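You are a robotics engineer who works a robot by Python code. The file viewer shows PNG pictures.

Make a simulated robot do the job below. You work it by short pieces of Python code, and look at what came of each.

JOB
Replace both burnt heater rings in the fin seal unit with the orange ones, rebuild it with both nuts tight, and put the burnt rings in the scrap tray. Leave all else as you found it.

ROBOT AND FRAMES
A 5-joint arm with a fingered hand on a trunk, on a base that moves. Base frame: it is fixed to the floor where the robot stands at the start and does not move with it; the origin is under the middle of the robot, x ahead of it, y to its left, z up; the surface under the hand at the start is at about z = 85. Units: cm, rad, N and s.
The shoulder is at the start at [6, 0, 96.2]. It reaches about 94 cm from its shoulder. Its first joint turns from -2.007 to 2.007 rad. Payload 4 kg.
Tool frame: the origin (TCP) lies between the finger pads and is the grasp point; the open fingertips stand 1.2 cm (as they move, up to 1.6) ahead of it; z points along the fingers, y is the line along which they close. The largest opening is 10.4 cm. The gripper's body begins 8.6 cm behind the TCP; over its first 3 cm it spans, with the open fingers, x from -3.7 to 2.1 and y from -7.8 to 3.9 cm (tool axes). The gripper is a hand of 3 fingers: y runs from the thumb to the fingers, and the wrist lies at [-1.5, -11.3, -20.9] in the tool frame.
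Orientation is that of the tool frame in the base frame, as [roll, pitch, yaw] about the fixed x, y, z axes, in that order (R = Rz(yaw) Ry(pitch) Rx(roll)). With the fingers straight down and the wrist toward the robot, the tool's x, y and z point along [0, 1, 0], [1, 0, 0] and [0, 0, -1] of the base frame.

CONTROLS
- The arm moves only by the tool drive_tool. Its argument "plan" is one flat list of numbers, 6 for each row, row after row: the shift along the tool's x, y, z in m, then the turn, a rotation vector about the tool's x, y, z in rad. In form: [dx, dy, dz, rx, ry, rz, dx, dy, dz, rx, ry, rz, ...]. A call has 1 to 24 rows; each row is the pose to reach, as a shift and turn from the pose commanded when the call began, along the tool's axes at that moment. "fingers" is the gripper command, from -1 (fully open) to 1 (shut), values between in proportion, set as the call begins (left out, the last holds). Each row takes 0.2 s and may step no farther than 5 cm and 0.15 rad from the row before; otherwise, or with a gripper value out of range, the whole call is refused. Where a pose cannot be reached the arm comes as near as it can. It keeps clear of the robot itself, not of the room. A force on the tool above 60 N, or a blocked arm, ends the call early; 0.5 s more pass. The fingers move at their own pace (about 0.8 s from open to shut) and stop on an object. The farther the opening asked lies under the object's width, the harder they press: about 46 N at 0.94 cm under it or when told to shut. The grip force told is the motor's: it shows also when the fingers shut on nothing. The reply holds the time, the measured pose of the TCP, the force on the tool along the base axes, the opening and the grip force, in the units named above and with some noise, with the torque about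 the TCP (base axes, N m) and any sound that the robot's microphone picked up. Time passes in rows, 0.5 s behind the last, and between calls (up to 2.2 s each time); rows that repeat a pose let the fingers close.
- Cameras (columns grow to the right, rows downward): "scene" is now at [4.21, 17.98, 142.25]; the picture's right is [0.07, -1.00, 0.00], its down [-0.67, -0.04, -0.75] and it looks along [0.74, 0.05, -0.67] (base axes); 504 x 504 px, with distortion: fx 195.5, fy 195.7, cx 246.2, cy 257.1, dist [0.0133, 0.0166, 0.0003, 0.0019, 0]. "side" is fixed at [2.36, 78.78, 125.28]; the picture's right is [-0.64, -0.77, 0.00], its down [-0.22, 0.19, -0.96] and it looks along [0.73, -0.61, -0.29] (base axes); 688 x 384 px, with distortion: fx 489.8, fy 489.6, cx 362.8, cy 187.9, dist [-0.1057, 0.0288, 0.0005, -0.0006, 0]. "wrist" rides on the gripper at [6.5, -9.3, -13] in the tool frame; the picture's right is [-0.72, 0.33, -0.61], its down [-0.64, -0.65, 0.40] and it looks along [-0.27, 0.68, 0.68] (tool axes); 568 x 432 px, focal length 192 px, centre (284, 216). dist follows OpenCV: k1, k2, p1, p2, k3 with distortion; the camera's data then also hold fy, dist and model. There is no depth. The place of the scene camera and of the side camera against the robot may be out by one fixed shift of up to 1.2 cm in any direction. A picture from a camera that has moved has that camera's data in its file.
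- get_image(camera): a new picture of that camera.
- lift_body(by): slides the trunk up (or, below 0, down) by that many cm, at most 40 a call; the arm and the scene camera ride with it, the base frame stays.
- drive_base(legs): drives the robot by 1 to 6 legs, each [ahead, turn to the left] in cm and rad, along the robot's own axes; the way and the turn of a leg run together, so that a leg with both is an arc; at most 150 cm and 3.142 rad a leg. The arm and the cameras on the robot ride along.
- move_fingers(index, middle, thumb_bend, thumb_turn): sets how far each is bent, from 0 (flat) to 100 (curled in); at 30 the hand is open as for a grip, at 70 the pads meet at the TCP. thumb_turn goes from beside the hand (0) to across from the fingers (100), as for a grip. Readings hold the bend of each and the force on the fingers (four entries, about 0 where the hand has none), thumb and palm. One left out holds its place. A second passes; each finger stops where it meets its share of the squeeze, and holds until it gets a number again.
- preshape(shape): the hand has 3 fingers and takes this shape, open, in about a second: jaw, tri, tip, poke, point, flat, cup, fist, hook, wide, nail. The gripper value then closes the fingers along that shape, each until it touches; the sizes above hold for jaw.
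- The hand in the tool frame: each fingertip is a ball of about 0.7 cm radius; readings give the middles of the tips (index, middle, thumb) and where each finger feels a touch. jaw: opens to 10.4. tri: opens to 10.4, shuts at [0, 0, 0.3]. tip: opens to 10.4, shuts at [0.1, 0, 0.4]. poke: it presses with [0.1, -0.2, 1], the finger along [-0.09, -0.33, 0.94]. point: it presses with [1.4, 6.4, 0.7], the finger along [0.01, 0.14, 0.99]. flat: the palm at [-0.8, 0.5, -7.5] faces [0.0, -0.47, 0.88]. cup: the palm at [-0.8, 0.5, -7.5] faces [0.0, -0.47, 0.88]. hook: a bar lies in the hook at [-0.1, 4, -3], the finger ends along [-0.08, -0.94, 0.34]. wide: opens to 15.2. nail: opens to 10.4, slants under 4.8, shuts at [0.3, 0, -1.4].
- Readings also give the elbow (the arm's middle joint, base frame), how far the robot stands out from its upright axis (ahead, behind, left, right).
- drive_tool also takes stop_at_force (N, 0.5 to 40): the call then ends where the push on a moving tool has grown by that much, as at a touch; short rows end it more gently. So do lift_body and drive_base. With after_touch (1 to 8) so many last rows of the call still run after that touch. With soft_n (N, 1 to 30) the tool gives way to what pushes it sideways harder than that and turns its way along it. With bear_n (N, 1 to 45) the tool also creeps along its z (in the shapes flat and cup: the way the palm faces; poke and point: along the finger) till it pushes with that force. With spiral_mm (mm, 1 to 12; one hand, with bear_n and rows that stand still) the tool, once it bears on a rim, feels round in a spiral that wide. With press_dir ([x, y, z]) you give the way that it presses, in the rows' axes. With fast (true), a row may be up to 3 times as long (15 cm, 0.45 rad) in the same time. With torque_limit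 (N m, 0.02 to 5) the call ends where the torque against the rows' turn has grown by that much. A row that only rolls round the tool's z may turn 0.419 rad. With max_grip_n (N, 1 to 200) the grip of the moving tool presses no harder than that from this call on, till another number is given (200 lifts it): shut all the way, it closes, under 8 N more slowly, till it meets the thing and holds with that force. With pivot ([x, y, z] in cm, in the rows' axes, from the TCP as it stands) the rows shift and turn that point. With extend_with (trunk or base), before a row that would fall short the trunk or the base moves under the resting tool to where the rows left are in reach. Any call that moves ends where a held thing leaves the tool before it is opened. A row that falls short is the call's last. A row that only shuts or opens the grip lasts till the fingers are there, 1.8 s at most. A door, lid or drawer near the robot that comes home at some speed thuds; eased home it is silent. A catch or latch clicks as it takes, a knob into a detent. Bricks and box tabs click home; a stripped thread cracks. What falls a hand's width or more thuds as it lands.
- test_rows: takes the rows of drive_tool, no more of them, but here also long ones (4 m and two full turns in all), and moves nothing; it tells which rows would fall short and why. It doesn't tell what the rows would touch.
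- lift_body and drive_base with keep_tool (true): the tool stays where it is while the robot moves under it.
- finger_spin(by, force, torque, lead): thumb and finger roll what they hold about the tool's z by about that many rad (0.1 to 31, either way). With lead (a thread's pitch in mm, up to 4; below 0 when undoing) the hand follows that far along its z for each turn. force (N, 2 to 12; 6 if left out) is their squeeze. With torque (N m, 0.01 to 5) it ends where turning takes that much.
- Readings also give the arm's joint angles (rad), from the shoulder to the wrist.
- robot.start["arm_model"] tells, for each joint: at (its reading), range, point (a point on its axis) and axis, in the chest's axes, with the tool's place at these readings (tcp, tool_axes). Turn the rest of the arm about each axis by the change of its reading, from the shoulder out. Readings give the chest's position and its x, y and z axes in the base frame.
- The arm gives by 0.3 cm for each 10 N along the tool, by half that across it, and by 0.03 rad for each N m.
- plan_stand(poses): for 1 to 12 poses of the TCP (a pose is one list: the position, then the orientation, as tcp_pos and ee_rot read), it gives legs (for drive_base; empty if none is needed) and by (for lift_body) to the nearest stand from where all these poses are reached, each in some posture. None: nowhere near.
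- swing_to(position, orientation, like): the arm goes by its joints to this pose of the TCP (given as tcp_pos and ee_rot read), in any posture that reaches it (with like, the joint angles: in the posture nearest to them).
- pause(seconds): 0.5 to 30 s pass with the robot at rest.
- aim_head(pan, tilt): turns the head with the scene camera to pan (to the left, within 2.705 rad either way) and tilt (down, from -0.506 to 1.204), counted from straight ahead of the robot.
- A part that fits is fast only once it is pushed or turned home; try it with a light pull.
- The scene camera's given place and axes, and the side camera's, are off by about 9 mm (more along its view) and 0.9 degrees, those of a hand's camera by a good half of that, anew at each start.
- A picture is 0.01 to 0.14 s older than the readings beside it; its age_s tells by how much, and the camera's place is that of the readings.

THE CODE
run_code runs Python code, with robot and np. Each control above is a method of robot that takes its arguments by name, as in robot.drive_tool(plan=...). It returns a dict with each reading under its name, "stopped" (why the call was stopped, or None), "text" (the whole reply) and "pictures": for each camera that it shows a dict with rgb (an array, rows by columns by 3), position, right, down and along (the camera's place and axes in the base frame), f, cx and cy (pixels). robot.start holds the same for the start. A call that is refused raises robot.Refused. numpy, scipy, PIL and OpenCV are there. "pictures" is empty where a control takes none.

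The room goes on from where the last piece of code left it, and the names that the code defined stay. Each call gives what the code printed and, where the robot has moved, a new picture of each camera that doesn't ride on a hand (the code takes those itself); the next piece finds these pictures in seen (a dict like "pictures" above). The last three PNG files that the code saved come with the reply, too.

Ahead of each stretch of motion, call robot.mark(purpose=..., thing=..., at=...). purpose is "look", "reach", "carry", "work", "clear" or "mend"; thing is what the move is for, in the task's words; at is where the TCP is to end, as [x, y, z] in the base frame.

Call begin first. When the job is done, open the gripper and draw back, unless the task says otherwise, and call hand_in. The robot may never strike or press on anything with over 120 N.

Request:
begin()

```text
The code runs in /workdir/runs/start0.
t: 0.0
tcp_pos: [56.38, 0.84, 101.99]
ee_rot: [-3.142, 0.005, 1.565]
force: [-0.4, 0.4, -0.2]
wrist_torque: [0.0, 0.0, -0.04]
gripper_width: 10.36
grasp_force: 0.0
shape: jaw
bend: [30.0, 30.0, 30.0, 97.0]
finger forces: [0.1, 0.0, 0.1, 0.1, 0.0, 0.0]
fingertips: [[0.57, 5.8, 0.31], [-1.09, 5.92, 0.35], [-0.08, -5.92, 0.24]]
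joint angles: [0.014, 0.012, 0.0, 1.868, 0.0, 0.616, -0.012]
elbow: [10.36, -0.41, 129.93]
trunk travel left (down, up): [-47.5, 51.5]
robot x, y, heading: [-0.01, -0.1, 0.001]
stands out: [64.0, 28.6, 32.6, 32.6]
chest position: [-0.03, 0.12, 96.19]
chest axes: [[1.0, 0.0, 0.0], [0.0, 1.0, -0.0001], [0.0, 0.0001, 1.0]]
head pan, tilt: [0.066, 0.73]
at 0 s; pictures: scene, side
```

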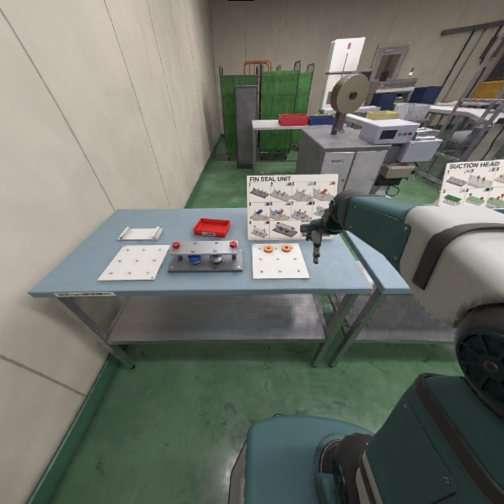

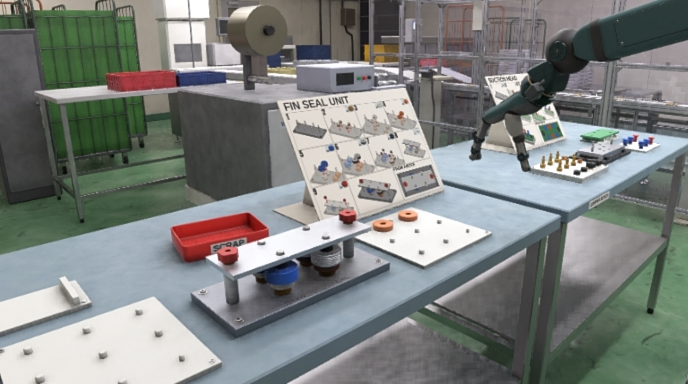

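```python
import numpy as np, cv2, json
from PIL import Image
print(robot.start.keys())
print(json.dumps(robot.start["arm_model"],default=lambda o:o.tolist() if hasattr(o,'tolist') else str(o)))
for k,p in robot.start['pictures'].items():
    print(k,{a:b for a,b in p.items() if a!='rgb'})
def crop(p,box,s,name):
    im=Image.fromarray(np.asarray(p['rgb'] if isinstance(p,dict) else p).astype(np.uint8)).crop(box)
    im=im.resize((int(im.width*s),int(im.height*s)),Image.BICUBIC); im.save(name)
sd=robot.start['pictures']['side']; sc=robot.start['pictures']['scene']
crop(sd,(265,80,455,230),6,'a.png')
crop(sd,(160,190,500,350),4,'b.png')
w=robot.get_image(camera='wrist')
print(w.keys())
wp=w['pictures']['wrist']
print({a:b for a,b in wp.items() if a!='rgb'})
crop(wp,(0,0,568,432),2,'c.png')
```

```text
dict_keys(['stopped', 'text', 't', 'tcp_pos', 'ee_rot', 'force', 'wrist_torque', 'gripper_width', 'grasp_force', 'shape', 'bend', 'finger forces', 'fingertips', 'joint angles', 'elbow', 'trunk travel left (down, up)', 'robot x, y, heading', 'stands out', 'chest position', 'chest axes', 'head pan, tilt', 'pictures', 'arm_model'])
{"at": [0.01396, 0.01239, 0.0, 1.86698, 0.0, 0.61645, -0.01152], "range": [[-1.95477, 1.95477], [-0.31416, 2.70526], [0.0, 0.0], [0.03491, 2.56563], [0.0, 0.0], [-2.00713, 2.00713], [-3.00197, 3.00197]], "point": [[6.0, -0.01, -9.99], [6.0, -0.01, 0.01], [6.13, -0.01, 10.19], [10.16, -0.07, 33.89], [22.1, -0.23, 34.01], [45.08, -0.55, 26.69], [49.29, -0.61, 21.1]], "axis": [[0.0, 0.0001, -1.0], [0.0139, 0.9999, 0.0001], [0.0, 0.0, 0.0], [0.0139, 0.9999, 0.0001], [0.0, 0.0, 0.0], [0.0139, 0.9999, 0.0001], [0.6018, -0.0083, -0.7986]], "slides": [false, false, false, false, false, false, false], "tcp": [56.43, 0.76, 5.75], "tool_axes": [[0.0048, 1.0, -0.0068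], [1.0, -0.0048, 0.0], [0.0, -0.0068, -1.0]]}
scene {'position': array([  4.21,  17.98, 142.25]), 'right': array([ 6.620e-02, -9.978e-01,  1.000e-04]), 'down': array([-0.6651, -0.0442, -0.7455]), 'along': array([ 0.7439,  0.0493, -0.6665]), 'f': 195.5, 'cx': 246.2, 'cy': 257.1, 'fy': 195.7, 'dist': array([0.0133, 0.0166, 0.0003, 0.0019, 0.    ]), 'model': 'radial', 'age_s': 0.03}
wrist {'position': array([ 47.16,   7.38, 114.73]), 'right': array([ 0.3239, -0.7151,  0.6194]), 'down': array([-0.6545, -0.6421, -0.399 ]), 'along': array([ 0.683 , -0.2762, -0.6761]), 'f': 192.5, 'cx': 284.0, 'cy': 216.0, 'age_s': 0.039}
side {'position': array([  2.36,  78.78, 125.28]), 'right': array([-0.6418, -0.7669,  0.    ]), 'down': array([-0.2225,  0.1862, -0.957 ]), 'along': array([ 0.7339, -0.6142, -0.2902]), 'f': 489.8, 'cx': 362.8, 'cy': 187.9, 'fy': 489.6, 'dist': array([-0.1057,  0.0288,  0.0005, -0.0006,  0.    ]), 'model': 'radial', 'age_s': 0.041}
dict_keys(['stopped', 'text', 'taken', 'pictures'])
{'position': array([ 47.16,   7.38, 114.73]), 'right': array([ 0.3239, -0.7151,  0.6194]), 'down': array([-0.6545, -0.6421, -0.399 ]), 'along': array([ 0.683 , -0.2762, -0.6761]), 'f': 192.5, 'cx': 284.0, 'cy': 216.0, 'age_s': 0.039}
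at 0 s; pictures: a.png, b.png, c.png
```

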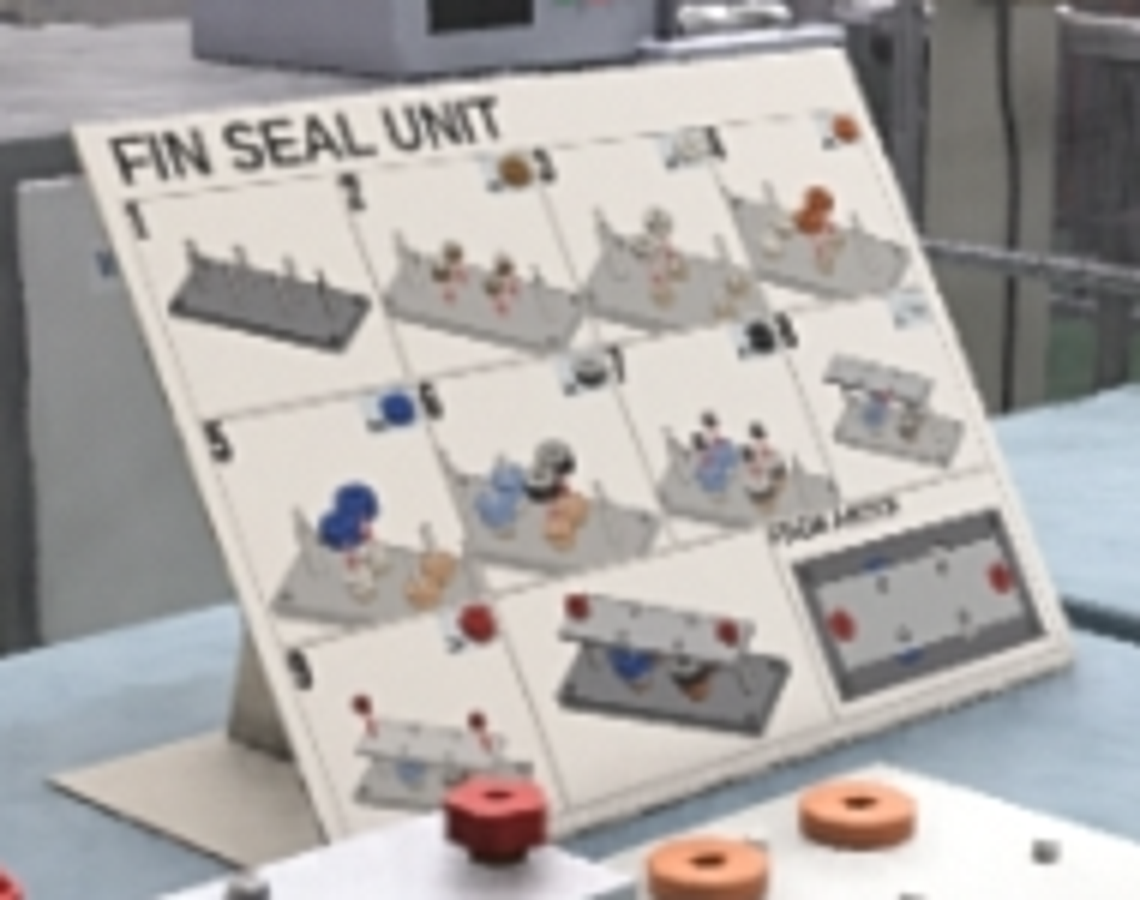

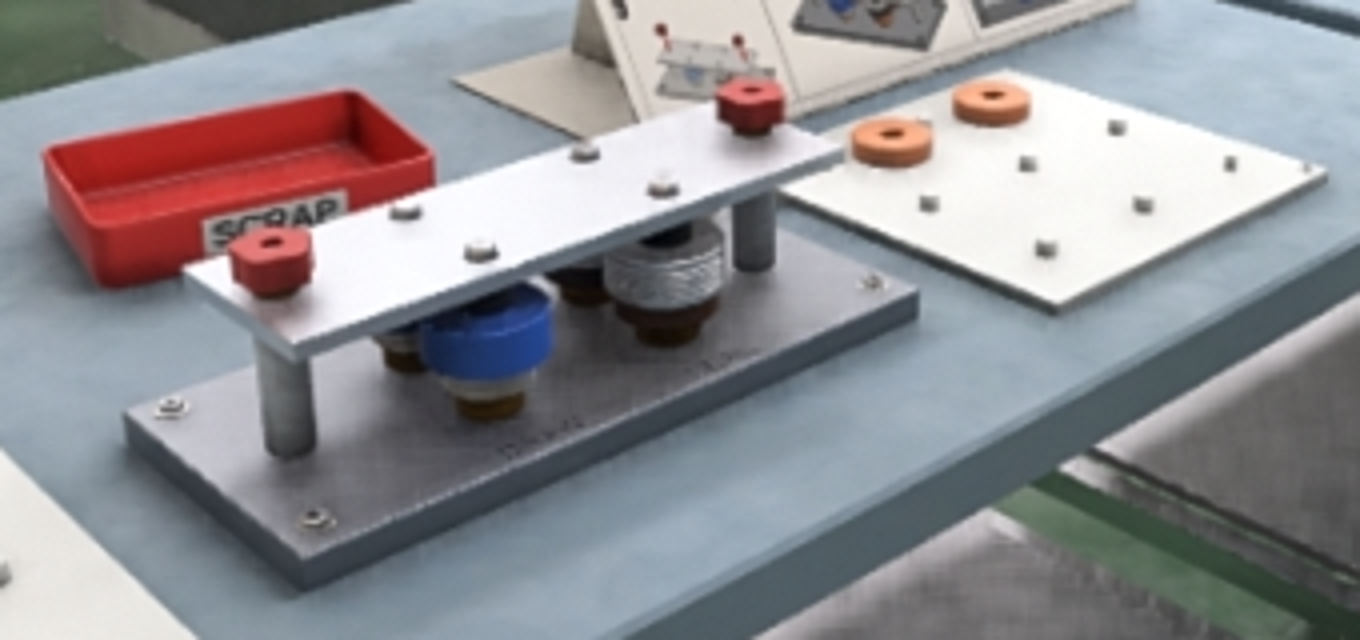

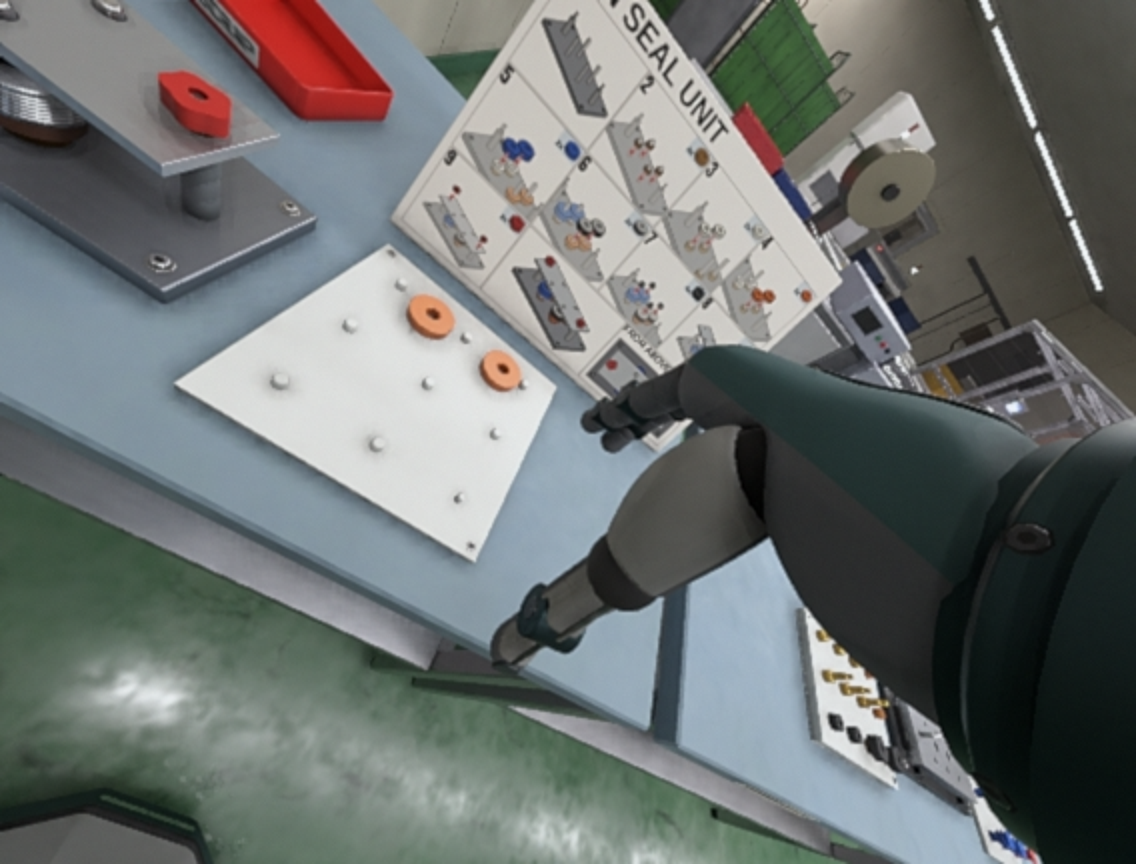

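```python
def avg(cam,n=12):
    ps=[robot.get_image(camera=cam)['pictures'][cam] for i in range(n)]
    p=dict(ps[-1]); p['rgb']=np.mean([q['rgb'].astype(float) for q in ps],0)
    for k in ('position','right','down','along'): p[k]=np.mean([q[k] for q in ps],0)
    return p
def crop(p,box,s,name,grid=0,gam=1.0):
    a=np.asarray(p['rgb'] if isinstance(p,dict) else p).astype(np.float32)
    x0,y0,x1,y1=box
    M=np.array([[1/s,0,x0+0.5/s-0.5],[0,1/s,y0+0.5/s-0.5]])
    b=cv2.warpAffine(a,M,(int((x1-x0)*s),int((y1-y0)*s)),flags=cv2.INTER_CUBIC|cv2.WARP_INVERSE_MAP)
    b=(255*(np.clip(b,0,255)/255)**gam).astype(np.uint8).copy()
    if grid:
        for x in range((x0//grid+1)*grid,x1,grid):
            X=int((x-x0+0.5)*s); cv2.line(b,(X,0),(X,8),(255,255,0),1); cv2.putText(b,str(x),(X-12,20),0,0.4,(255,255,0),1)
        for y in range((y0//grid+1)*grid,y1,grid):
            Y=int((y-y0+0.5)*s); cv2.line(b,(0,Y),(8,Y),(255,255,0),1); cv2.putText(b,str(y),(10,Y+4),0,0.4,(255,255,0),1)
    Image.fromarray(b).save(name); return b
S0=avg('side'); C0=avg('scene'); W0=avg('wrist')
crop(C0,(90,205,320,290),6,'a.png',10)
crop(S0,(0,190,500,384),3,'b.png',20)
crop(W0,(190,0,430,230),5,'c.png',20)
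```

```text
at 0 s; pictures: a.png, b.png, c.png
```

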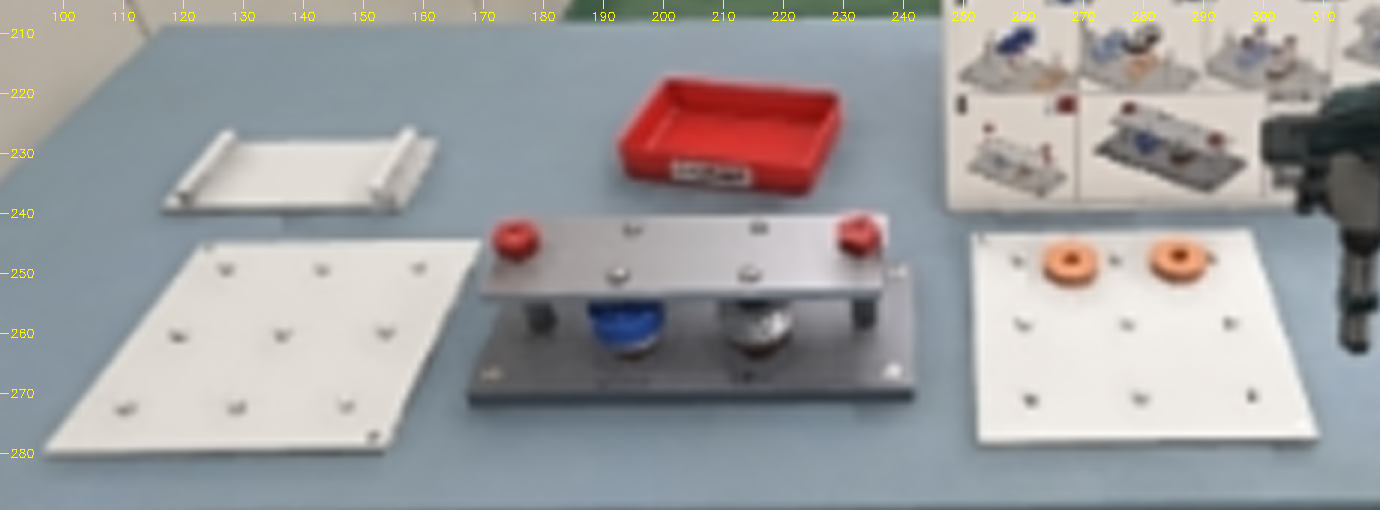

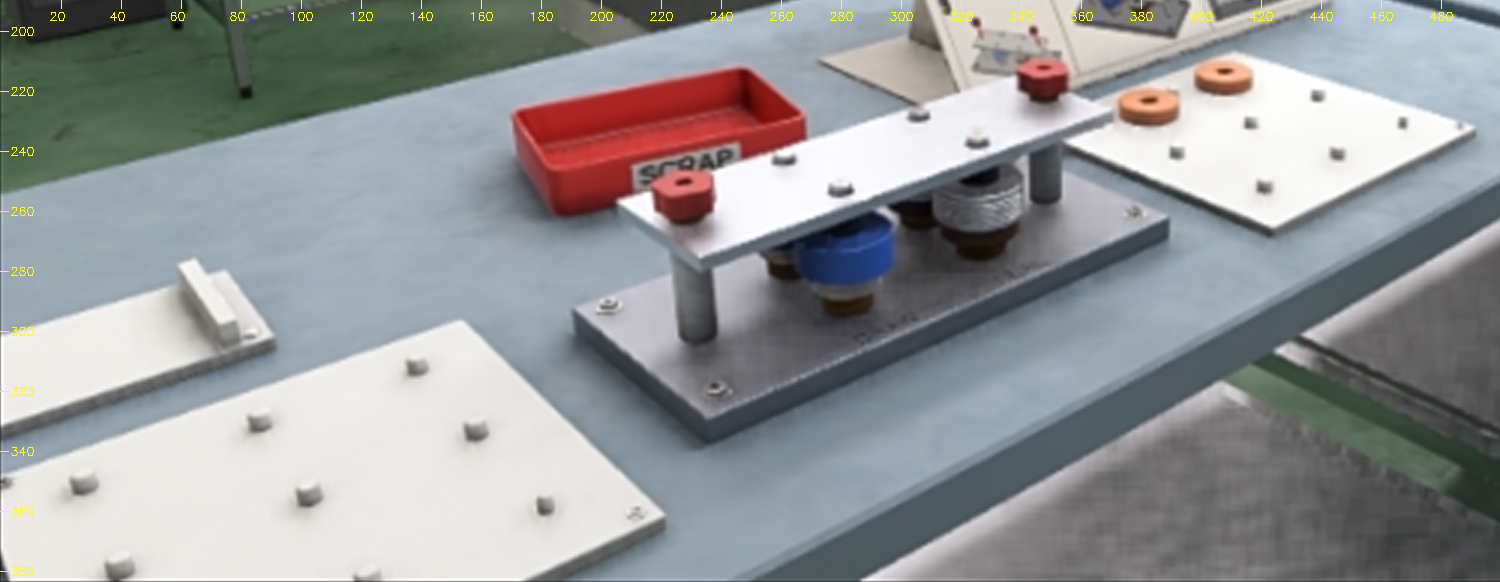

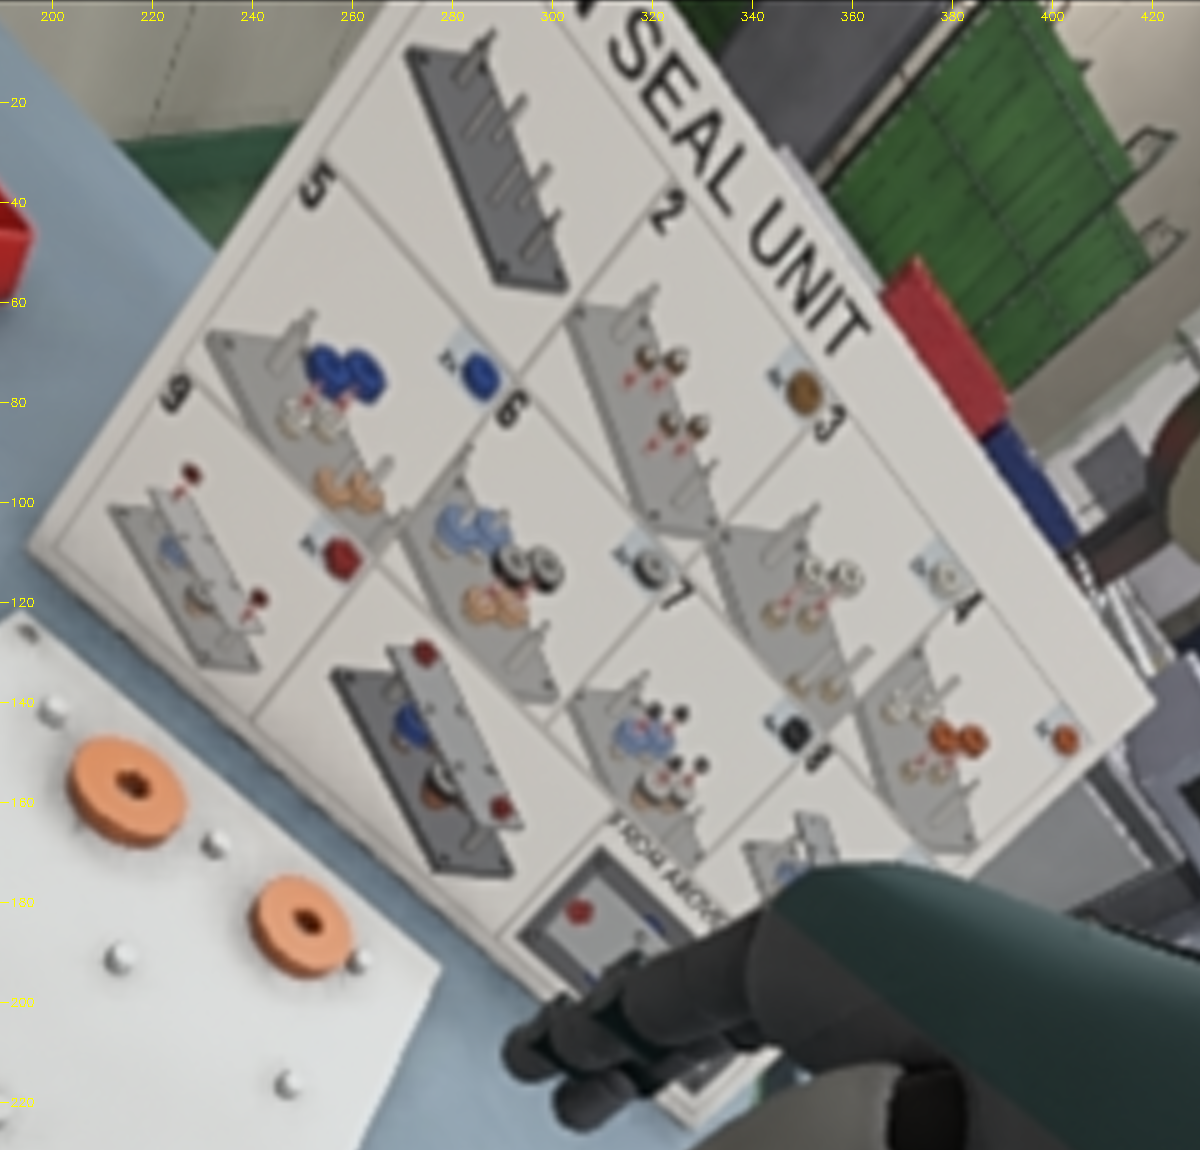

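```python
from scipy.spatial.transform import Rotation as Rot
from scipy.optimize import least_squares
def camR(p): 
    M=np.array([p['right'],p['down'],p['along']],float)
    u,s,vt=np.linalg.svd(M); return u@vt
def Kd(p):
    return np.array([[p['f'],0,p['cx']],[0,p.get('fy',p['f']),p['cy']],[0,0,1.]]), np.array(p.get('dist',np.zeros(5)),float)
def proj(p,X):
    X=np.atleast_2d(np.array(X,float)); c=(X-p['position'])@camR(p).T
    K,d=Kd(p); x=c[:,0]/c[:,2]; y=c[:,1]/c[:,2]; r2=x*x+y*y
    k=1+d[0]*r2+d[1]*r2**2+d[4]*r2**3
    xd=x*k+2*d[2]*x*y+d[3]*(r2+2*x*x); yd=y*k+d[2]*(r2+2*y*y)+2*d[3]*x*y
    return np.c_[K[0,0]*xd+K[0,2],K[1,1]*yd+K[1,2]]
def ray(p,uv):
    K,d=Kd(p); n=cv2.undistortPoints(np.array([[uv]],float),K,d)[0,0]
    v=camR(p).T@np.array([n[0],n[1],1]); return v/np.linalg.norm(v)
def onz(p,uv,z):
    v=ray(p,uv); return p['position']+v*(z-p['position'][2])/v[2]
def tri(obs):
    A=np.zeros((3,3));b=np.zeros(3)
    for p,uv in obs:
        v=ray(p,uv);P=np.eye(3)-np.outer(v,v);A+=P;b+=P@p['position']
    X=np.linalg.solve(A,b); return X,[np.round(proj(p,X)[0]-uv,1) for p,uv in obs]
crop(S0,(180,195,400,345),6,'a.png',10)
crop(W0,(0,0,290,290),4,'b.png',10)
crop(C0,(160,210,315,285),9,'c.png',10)
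```

```text
at 0 s; pictures: a.png, b.png, c.png
```

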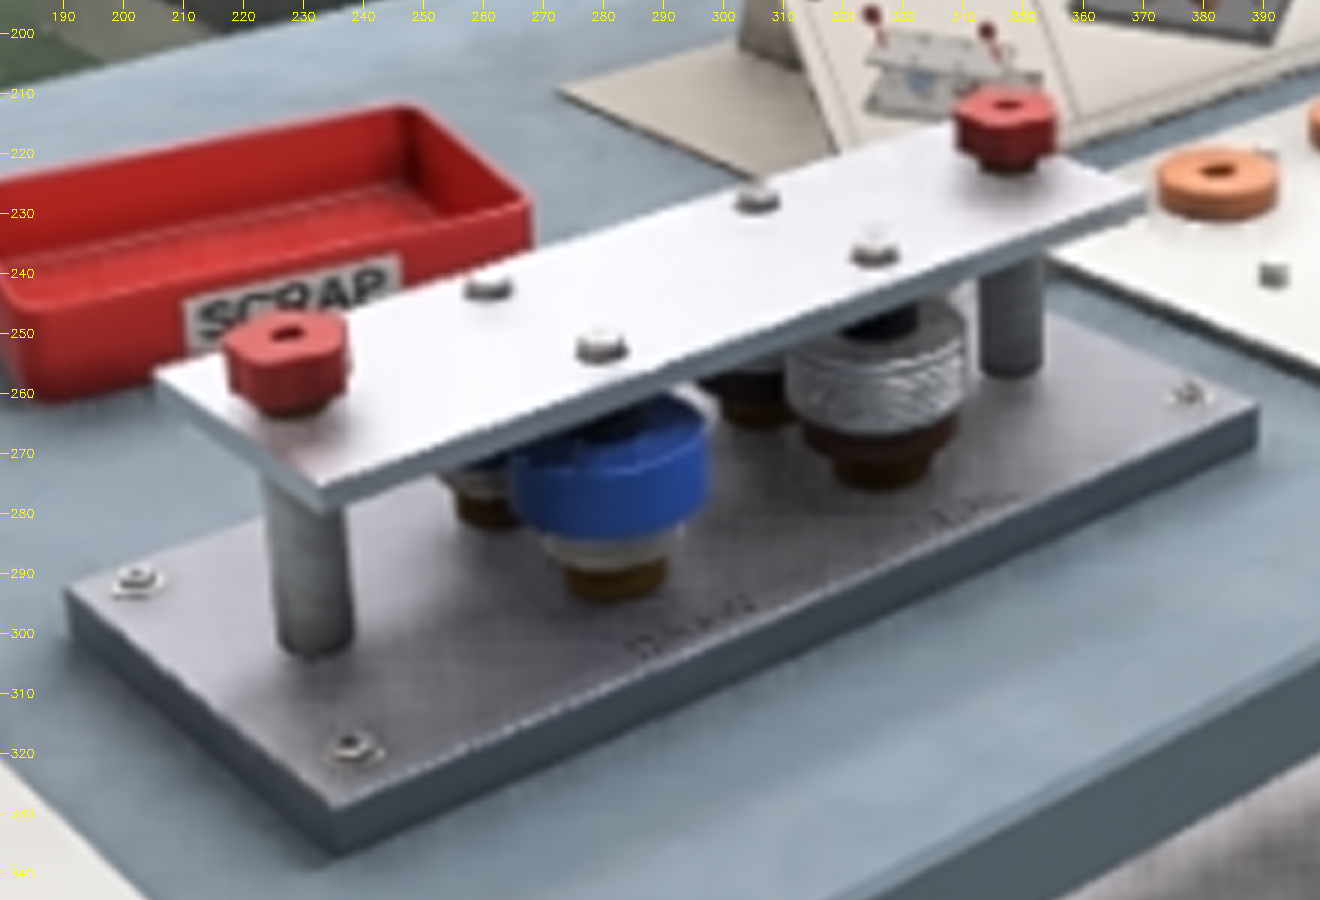

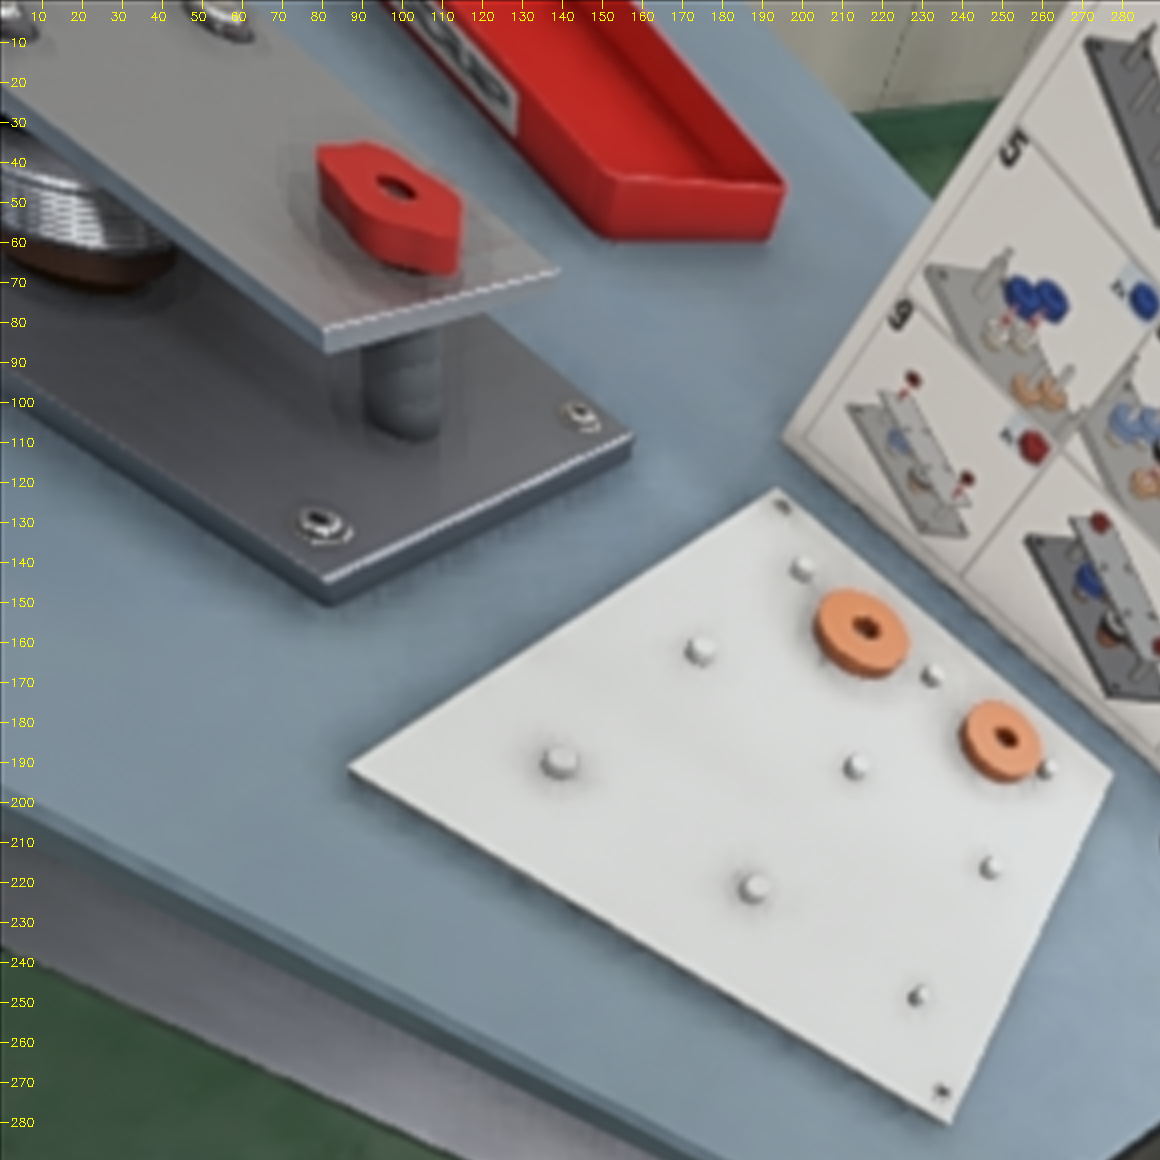

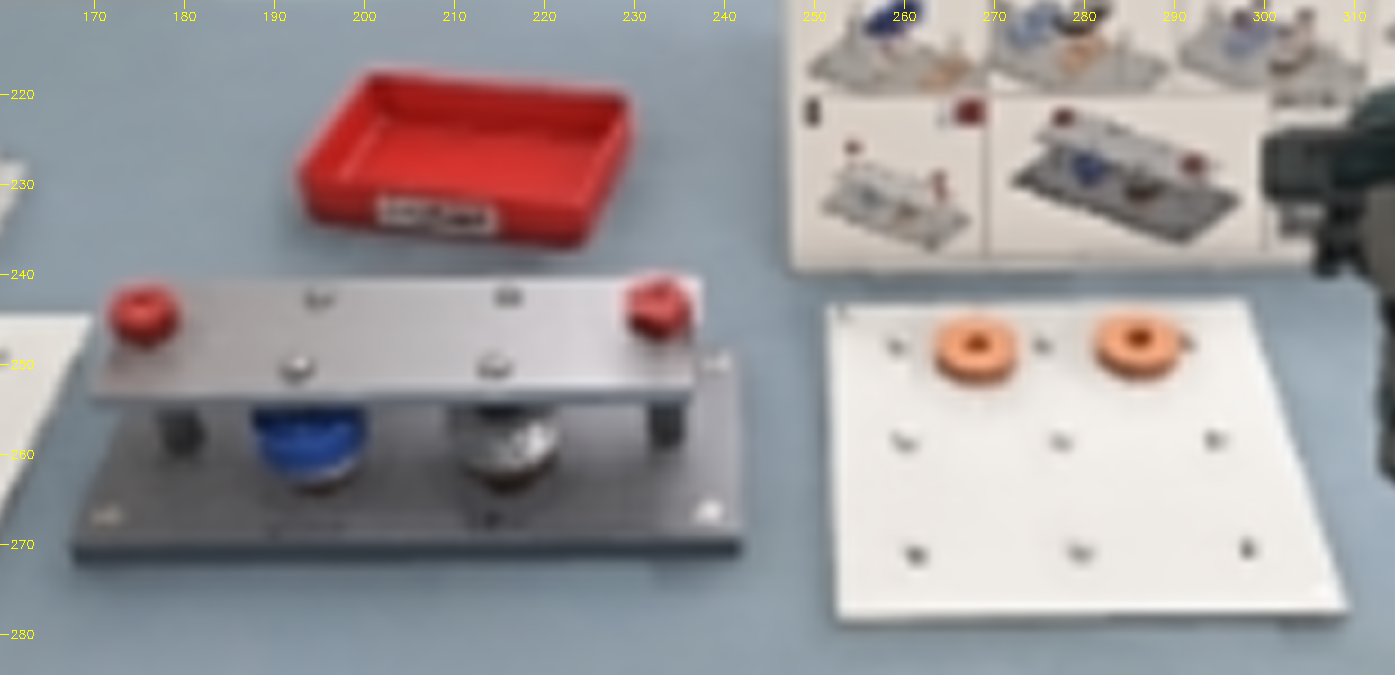

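```python
def uv(X,Y,o,s): return np.array([o[0]+(X+0.5)/s-0.5,o[1]+(Y+0.5)/s-0.5])
so=lambda X,Y:uv(X,Y,(180,195),6); wo=lambda X,Y:uv(X,Y,(0,0),4); co=lambda X,Y:uv(X,Y,(160,210),9)
so3=lambda X,Y:uv(X,Y,(0,190),3); co6=lambda X,Y:uv(X,Y,(90,205),6)
OBS={}
def add(n,v,u): OBS.setdefault(n,{})[v]=np.array(u,float)
V={'S0':S0,'C0':C0,'W0':W0}
for n,a in dict(nutL=(288,333),nutR=(1008,105),pBL=(154,372),pFL=(322,488),pFR=(1146,192),bBL=(64,595),bFL=(338,808),bFR=(1260,402),sBL=(137,575),sFL=(350,743),sFR=(1188,390),shLB=(488,279),shLF=(601,338),shRB=(757,190),shRF=(874,245),ring1=(1218,170)).items(): add(n,'S0',so(*a))
for n,a in dict(ring2=(1224,71),rFL=(1272,229),rFR=(1476,129),rBR=(1236,53),r00=(1265,183),r01=(1338,150),r02=(1403,119),r10=(1177,149),r11=(1251,119),r12=(1318,92),lBR=(462,320),lFR=(665,517),l22=(417,362),l21=(259,417),l20=(84,477),l12=(476,425),l11=(309,489),l10=(120,561),l02=(546,500),kFR=(275,340),kBR=(226,271),tBL=(513,112),tBR=(745,68),tFR=(806,116)).items(): add(n,'S0',so3(*a))
for n,a in dict(nutR=(396,187),pFR=(324,330),pBR=(560,270),bFR=(328,580),bBR=(634,435),sFR=(319,519),sBR=(580,413),ring1=(866,627),ring2=(1006,738),rFL=(347,766),rBL=(777,486),rBR=(1114,775),rFR=(950,1123),r00=(561,759),r01=(755,886),r02=(920,995),r10=(701,648),r11=(857,765),r12=(991,865),r20=(803,566),r21=(933,673),r22=(1048,768),tFR=(615,178),tBR=(785,186)).items(): add(n,'W0',wo(*a))
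for n,a in dict(nutL=(142,300),nutR=(659,296),pFL=(88,394),pFR=(695,390),pBR=(701,277),bFL=(70,543),bFR=(743,538),ring1=(978,344),ring2=(1139,338),rFL=(836,614),rBL=(825,304),rBR=(1248,299),rFR=(1350,609),shLB=(319,293),shLF=(297,364),shRB=(509,292),shRF=(494,362),sFL=(106,514),sFR=(709,511),r00=(917,551),r01=(1081,548),r02=(1248,545),r10=(905,438),r11=(1061,437),r12=(1215,436),tBL=(368,72),tBR=(630,95),tFR=(587,203),tFL=(298,177)).items(): add(n,'C0',co(*a))
for n,a in dict(lBR=(482,240),lFR=(386,449),lFL=(44,452),lBL=(201,242),l22=(419,265),l21=(322,267),l20=(226,267),l12=(386,330),l11=(282,333),l10=(179,334),l02=(346,404),l01=(237,406),l00=(126,407),kFR=(403,208),kBR=(438,139),kFL=(162,209)).items(): add(n,'C0',co6(*a))
for n,o in OBS.items():
    if len(o)>1:
        X,e=tri([(V[k],u) for k,u in o.items()]); print(n,X.round(1),list(o),e)
```

```text
nutL [65.8 51.2 94.5] ['S0', 'C0'] [array([4.1, 6.2]), array([-0.8, -2.6])]
nutR [66.8 27.8 95.2] ['S0', 'W0', 'C0'] [array([2.6, 3.6]), array([-1. ,  3.1]), array([-0.6, -2.8])]
pFL [61.5 52.6 92.5] ['S0', 'C0'] [array([4., 6.]), array([-0.7, -2.5])]
pFR [62.9 25.8 93.2] ['S0', 'W0', 'C0'] [array([2.2, 3.2]), array([-1.2,  4.7]), array([-0.7, -2.9])]
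bFL [58.8 54.2 85.7] ['S0', 'C0'] [array([4. , 5.7]), array([-0.5, -2.3])]
bFR [60.3 23.7 86.8] ['S0', 'W0', 'C0'] [array([1.4, 2.5]), array([-1.2,  5.9]), array([-0.8, -2.9])]
sFL [60.3 53.  86.2] ['S0', 'C0'] [array([4.2, 6. ]), array([-0.6, -2.5])]
sFR [61.6 25.3 87.2] ['S0', 'W0', 'C0'] [array([1.8, 2.9]), array([-1.2,  5.2]), array([-0.7, -2.9])]
shLB [68.7 44.1 93.1] ['S0', 'C0'] [array([3.8, 5.8]), array([-0.7, -2.6])]
shLF [63.5 43.7 93.1] ['S0', 'C0'] [array([3.9, 5.7]), array([-0.7, -2.6])]
shRB [69.  35.1 93.4] ['S0', 'C0'] [array([3.6, 5.3]), array([-0.7, -2.6])]
shRF [63.7 34.8 93.3] ['S0', 'C0'] [array([3.4, 4.9]), array([-0.6, -2.4])]
ring1 [73.6 13.1 87.7] ['S0', 'W0', 'C0'] [array([2. , 2.4]), array([-0.2,  3.1]), array([-1. , -2.4])]
ring2 [74.2  5.2 87.9] ['S0', 'W0', 'C0'] [array([1.5, 2. ]), array([0.1, 3. ]), array([-1.1, -2.2])]
rFL [56.4 19.2 86.1] ['S0', 'W0', 'C0'] [array([0.3, 2. ]), array([-1.8,  5.8]), array([-0.6, -2.5])]
rFR [57.8 -2.6 86.3] ['S0', 'W0', 'C0'] [array([-1. ,  1.9]), array([0.9, 6.7]), array([-1.2, -2.1])]
rBR [79.  -0.8 86.8] ['S0', 'W0', 'C0'] [array([1.1, 1.6]), array([0.7, 2.9]), array([-1.3, -1.8])]
r00 [60.1 15.9 86.8] ['S0', 'W0', 'C0'] [array([0.8, 2.4]), array([-1.5,  5.9]), array([-0.8, -2.9])]
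r01 [60.4  8.6 87. ] ['S0', 'W0', 'C0'] [array([0.3, 2.1]), array([-1. ,  5.9]), array([-0.9, -2.7])]
r02 [60.9  1.4 87.1] ['S0', 'W0', 'C0'] [array([0. , 2.1]), array([-0. ,  5.8]), array([-1.1, -2.6])]
r10 [67.3 16.5 86.9] ['S0', 'W0', 'C0'] [array([1.5, 2.4]), array([-1.1,  3.7]), array([-0.7, -2.6])]
r11 [67.6  9.2 87.1] ['S0', 'W0', 'C0'] [array([1.3, 2.1]), array([-0.6,  4. ]), array([-0.9, -2.5])]
r12 [67.9  2.1 87.3] ['S0', 'W0', 'C0'] [array([0.8, 2. ]), array([-0.1,  4.4]), array([-1.2, -2.5])]
lBR [76.6 60.  84.8] ['S0', 'C0'] [array([4.3, 6.4]), array([-0.8, -2.5])]
lFR [54.6 58.4 84.5] ['S0', 'C0'] [array([4.8, 6.7]), array([-0.6, -2.7])]
l22 [72.7 63.5 85.3] ['S0', 'C0'] [array([4.8, 7.1]), array([-0.9, -2.7])]
l21 [72.3 71.1 85.1] ['S0', 'C0'] [array([5.5, 8.1]), array([-1.1, -2.9])]
l20 [72.  78.7 85. ] ['S0', 'C0'] [array([6.1, 8.8]), array([-1.2, -3. ])]
l12 [65.4 62.9 85.2] ['S0', 'C0'] [array([5. , 7.3]), array([-0.8, -2.8])]
l11 [64.9 70.5 85.1] ['S0', 'C0'] [array([5.9, 8.6]), array([-1., -3.])]
l10 [64.6 78.2 84.9] ['S0', 'C0'] [array([6.6, 9.5]), array([-1.2, -3.2])]
l02 [57.8 62.4 85.2] ['S0', 'C0'] [array([5.1, 7.2]), array([-0.7, -2.7])]
kFR [81.2 68.6 84.4] ['S0', 'C0'] [array([4.9, 7.4]), array([-1. , -2.7])]
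kBR [90.9 69.3 84.8] ['S0', 'C0'] [array([4.4, 6.6]), array([-1. , -2.5])]
tBL [97.1 49.6 88.1] ['S0', 'C0'] [array([3.4, 5.4]), array([-0.8, -2.3])]
tBR [94.4 33.4 88.7] ['S0', 'W0', 'C0'] [array([3.1, 3.6]), array([0.5, 1.9]), array([-1.2, -2.2])]
tFR [83.7 34.4 88.5] ['S0', 'W0', 'C0'] [array([3.5, 3.7]), array([0.6, 3.3]), array([-1.4, -2.6])]
pBR [70.3 26.1 93.3] ['W0', 'C0'] [array([-2.7,  5.8]), array([-0.2, -1.9])]
rBL [77.3 20.6 86.6] ['W0', 'C0'] [array([-1.7,  3.9]), array([-0.3, -1.6])]
at 0 s; pictures: none, as the robot has not moved
```

```python
st=robot.start
def Rof(rpy): return Rot.from_euler('xyz',rpy).as_matrix()
T0=(np.array(st['tcp_pos']),Rof(st['ee_rot']))
for k,p in [('S0',S0),('W0',W0),('C0',C0)]:
    print(k,proj(p,T0[0]+np.array(st['fingertips'])@T0[1].T).round(1))
crop(S0,(450,50,610,190),8,'a.png',10)
crop(W0,(230,160,400,350),6,'b.png',10)
crop(C0,(290,185,370,275),10,'c.png',10)
print(camR(W0)@T0[1], T0[1].T@(W0['position']-T0[0]))
```

```text
S0 [[466.7 162.4]
 [471.4 161.3]
 [518.5 173.4]]
W0 [[294.  208.8]
 [304.6 218.1]
 [250.1 324.6]]
C0 [[303.9 235.7]
 [308.6 235.7]
 [311.7 257.7]]
[[-0.71631688  0.32832587 -0.61570468]
 [-0.64390017 -0.65101098  0.40196676]
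 [-0.26885442  0.68438792  0.67773924]] [  6.42266749  -9.25254937 -12.77604291]
at 0 s; pictures: a.png, b.png, c.png
```

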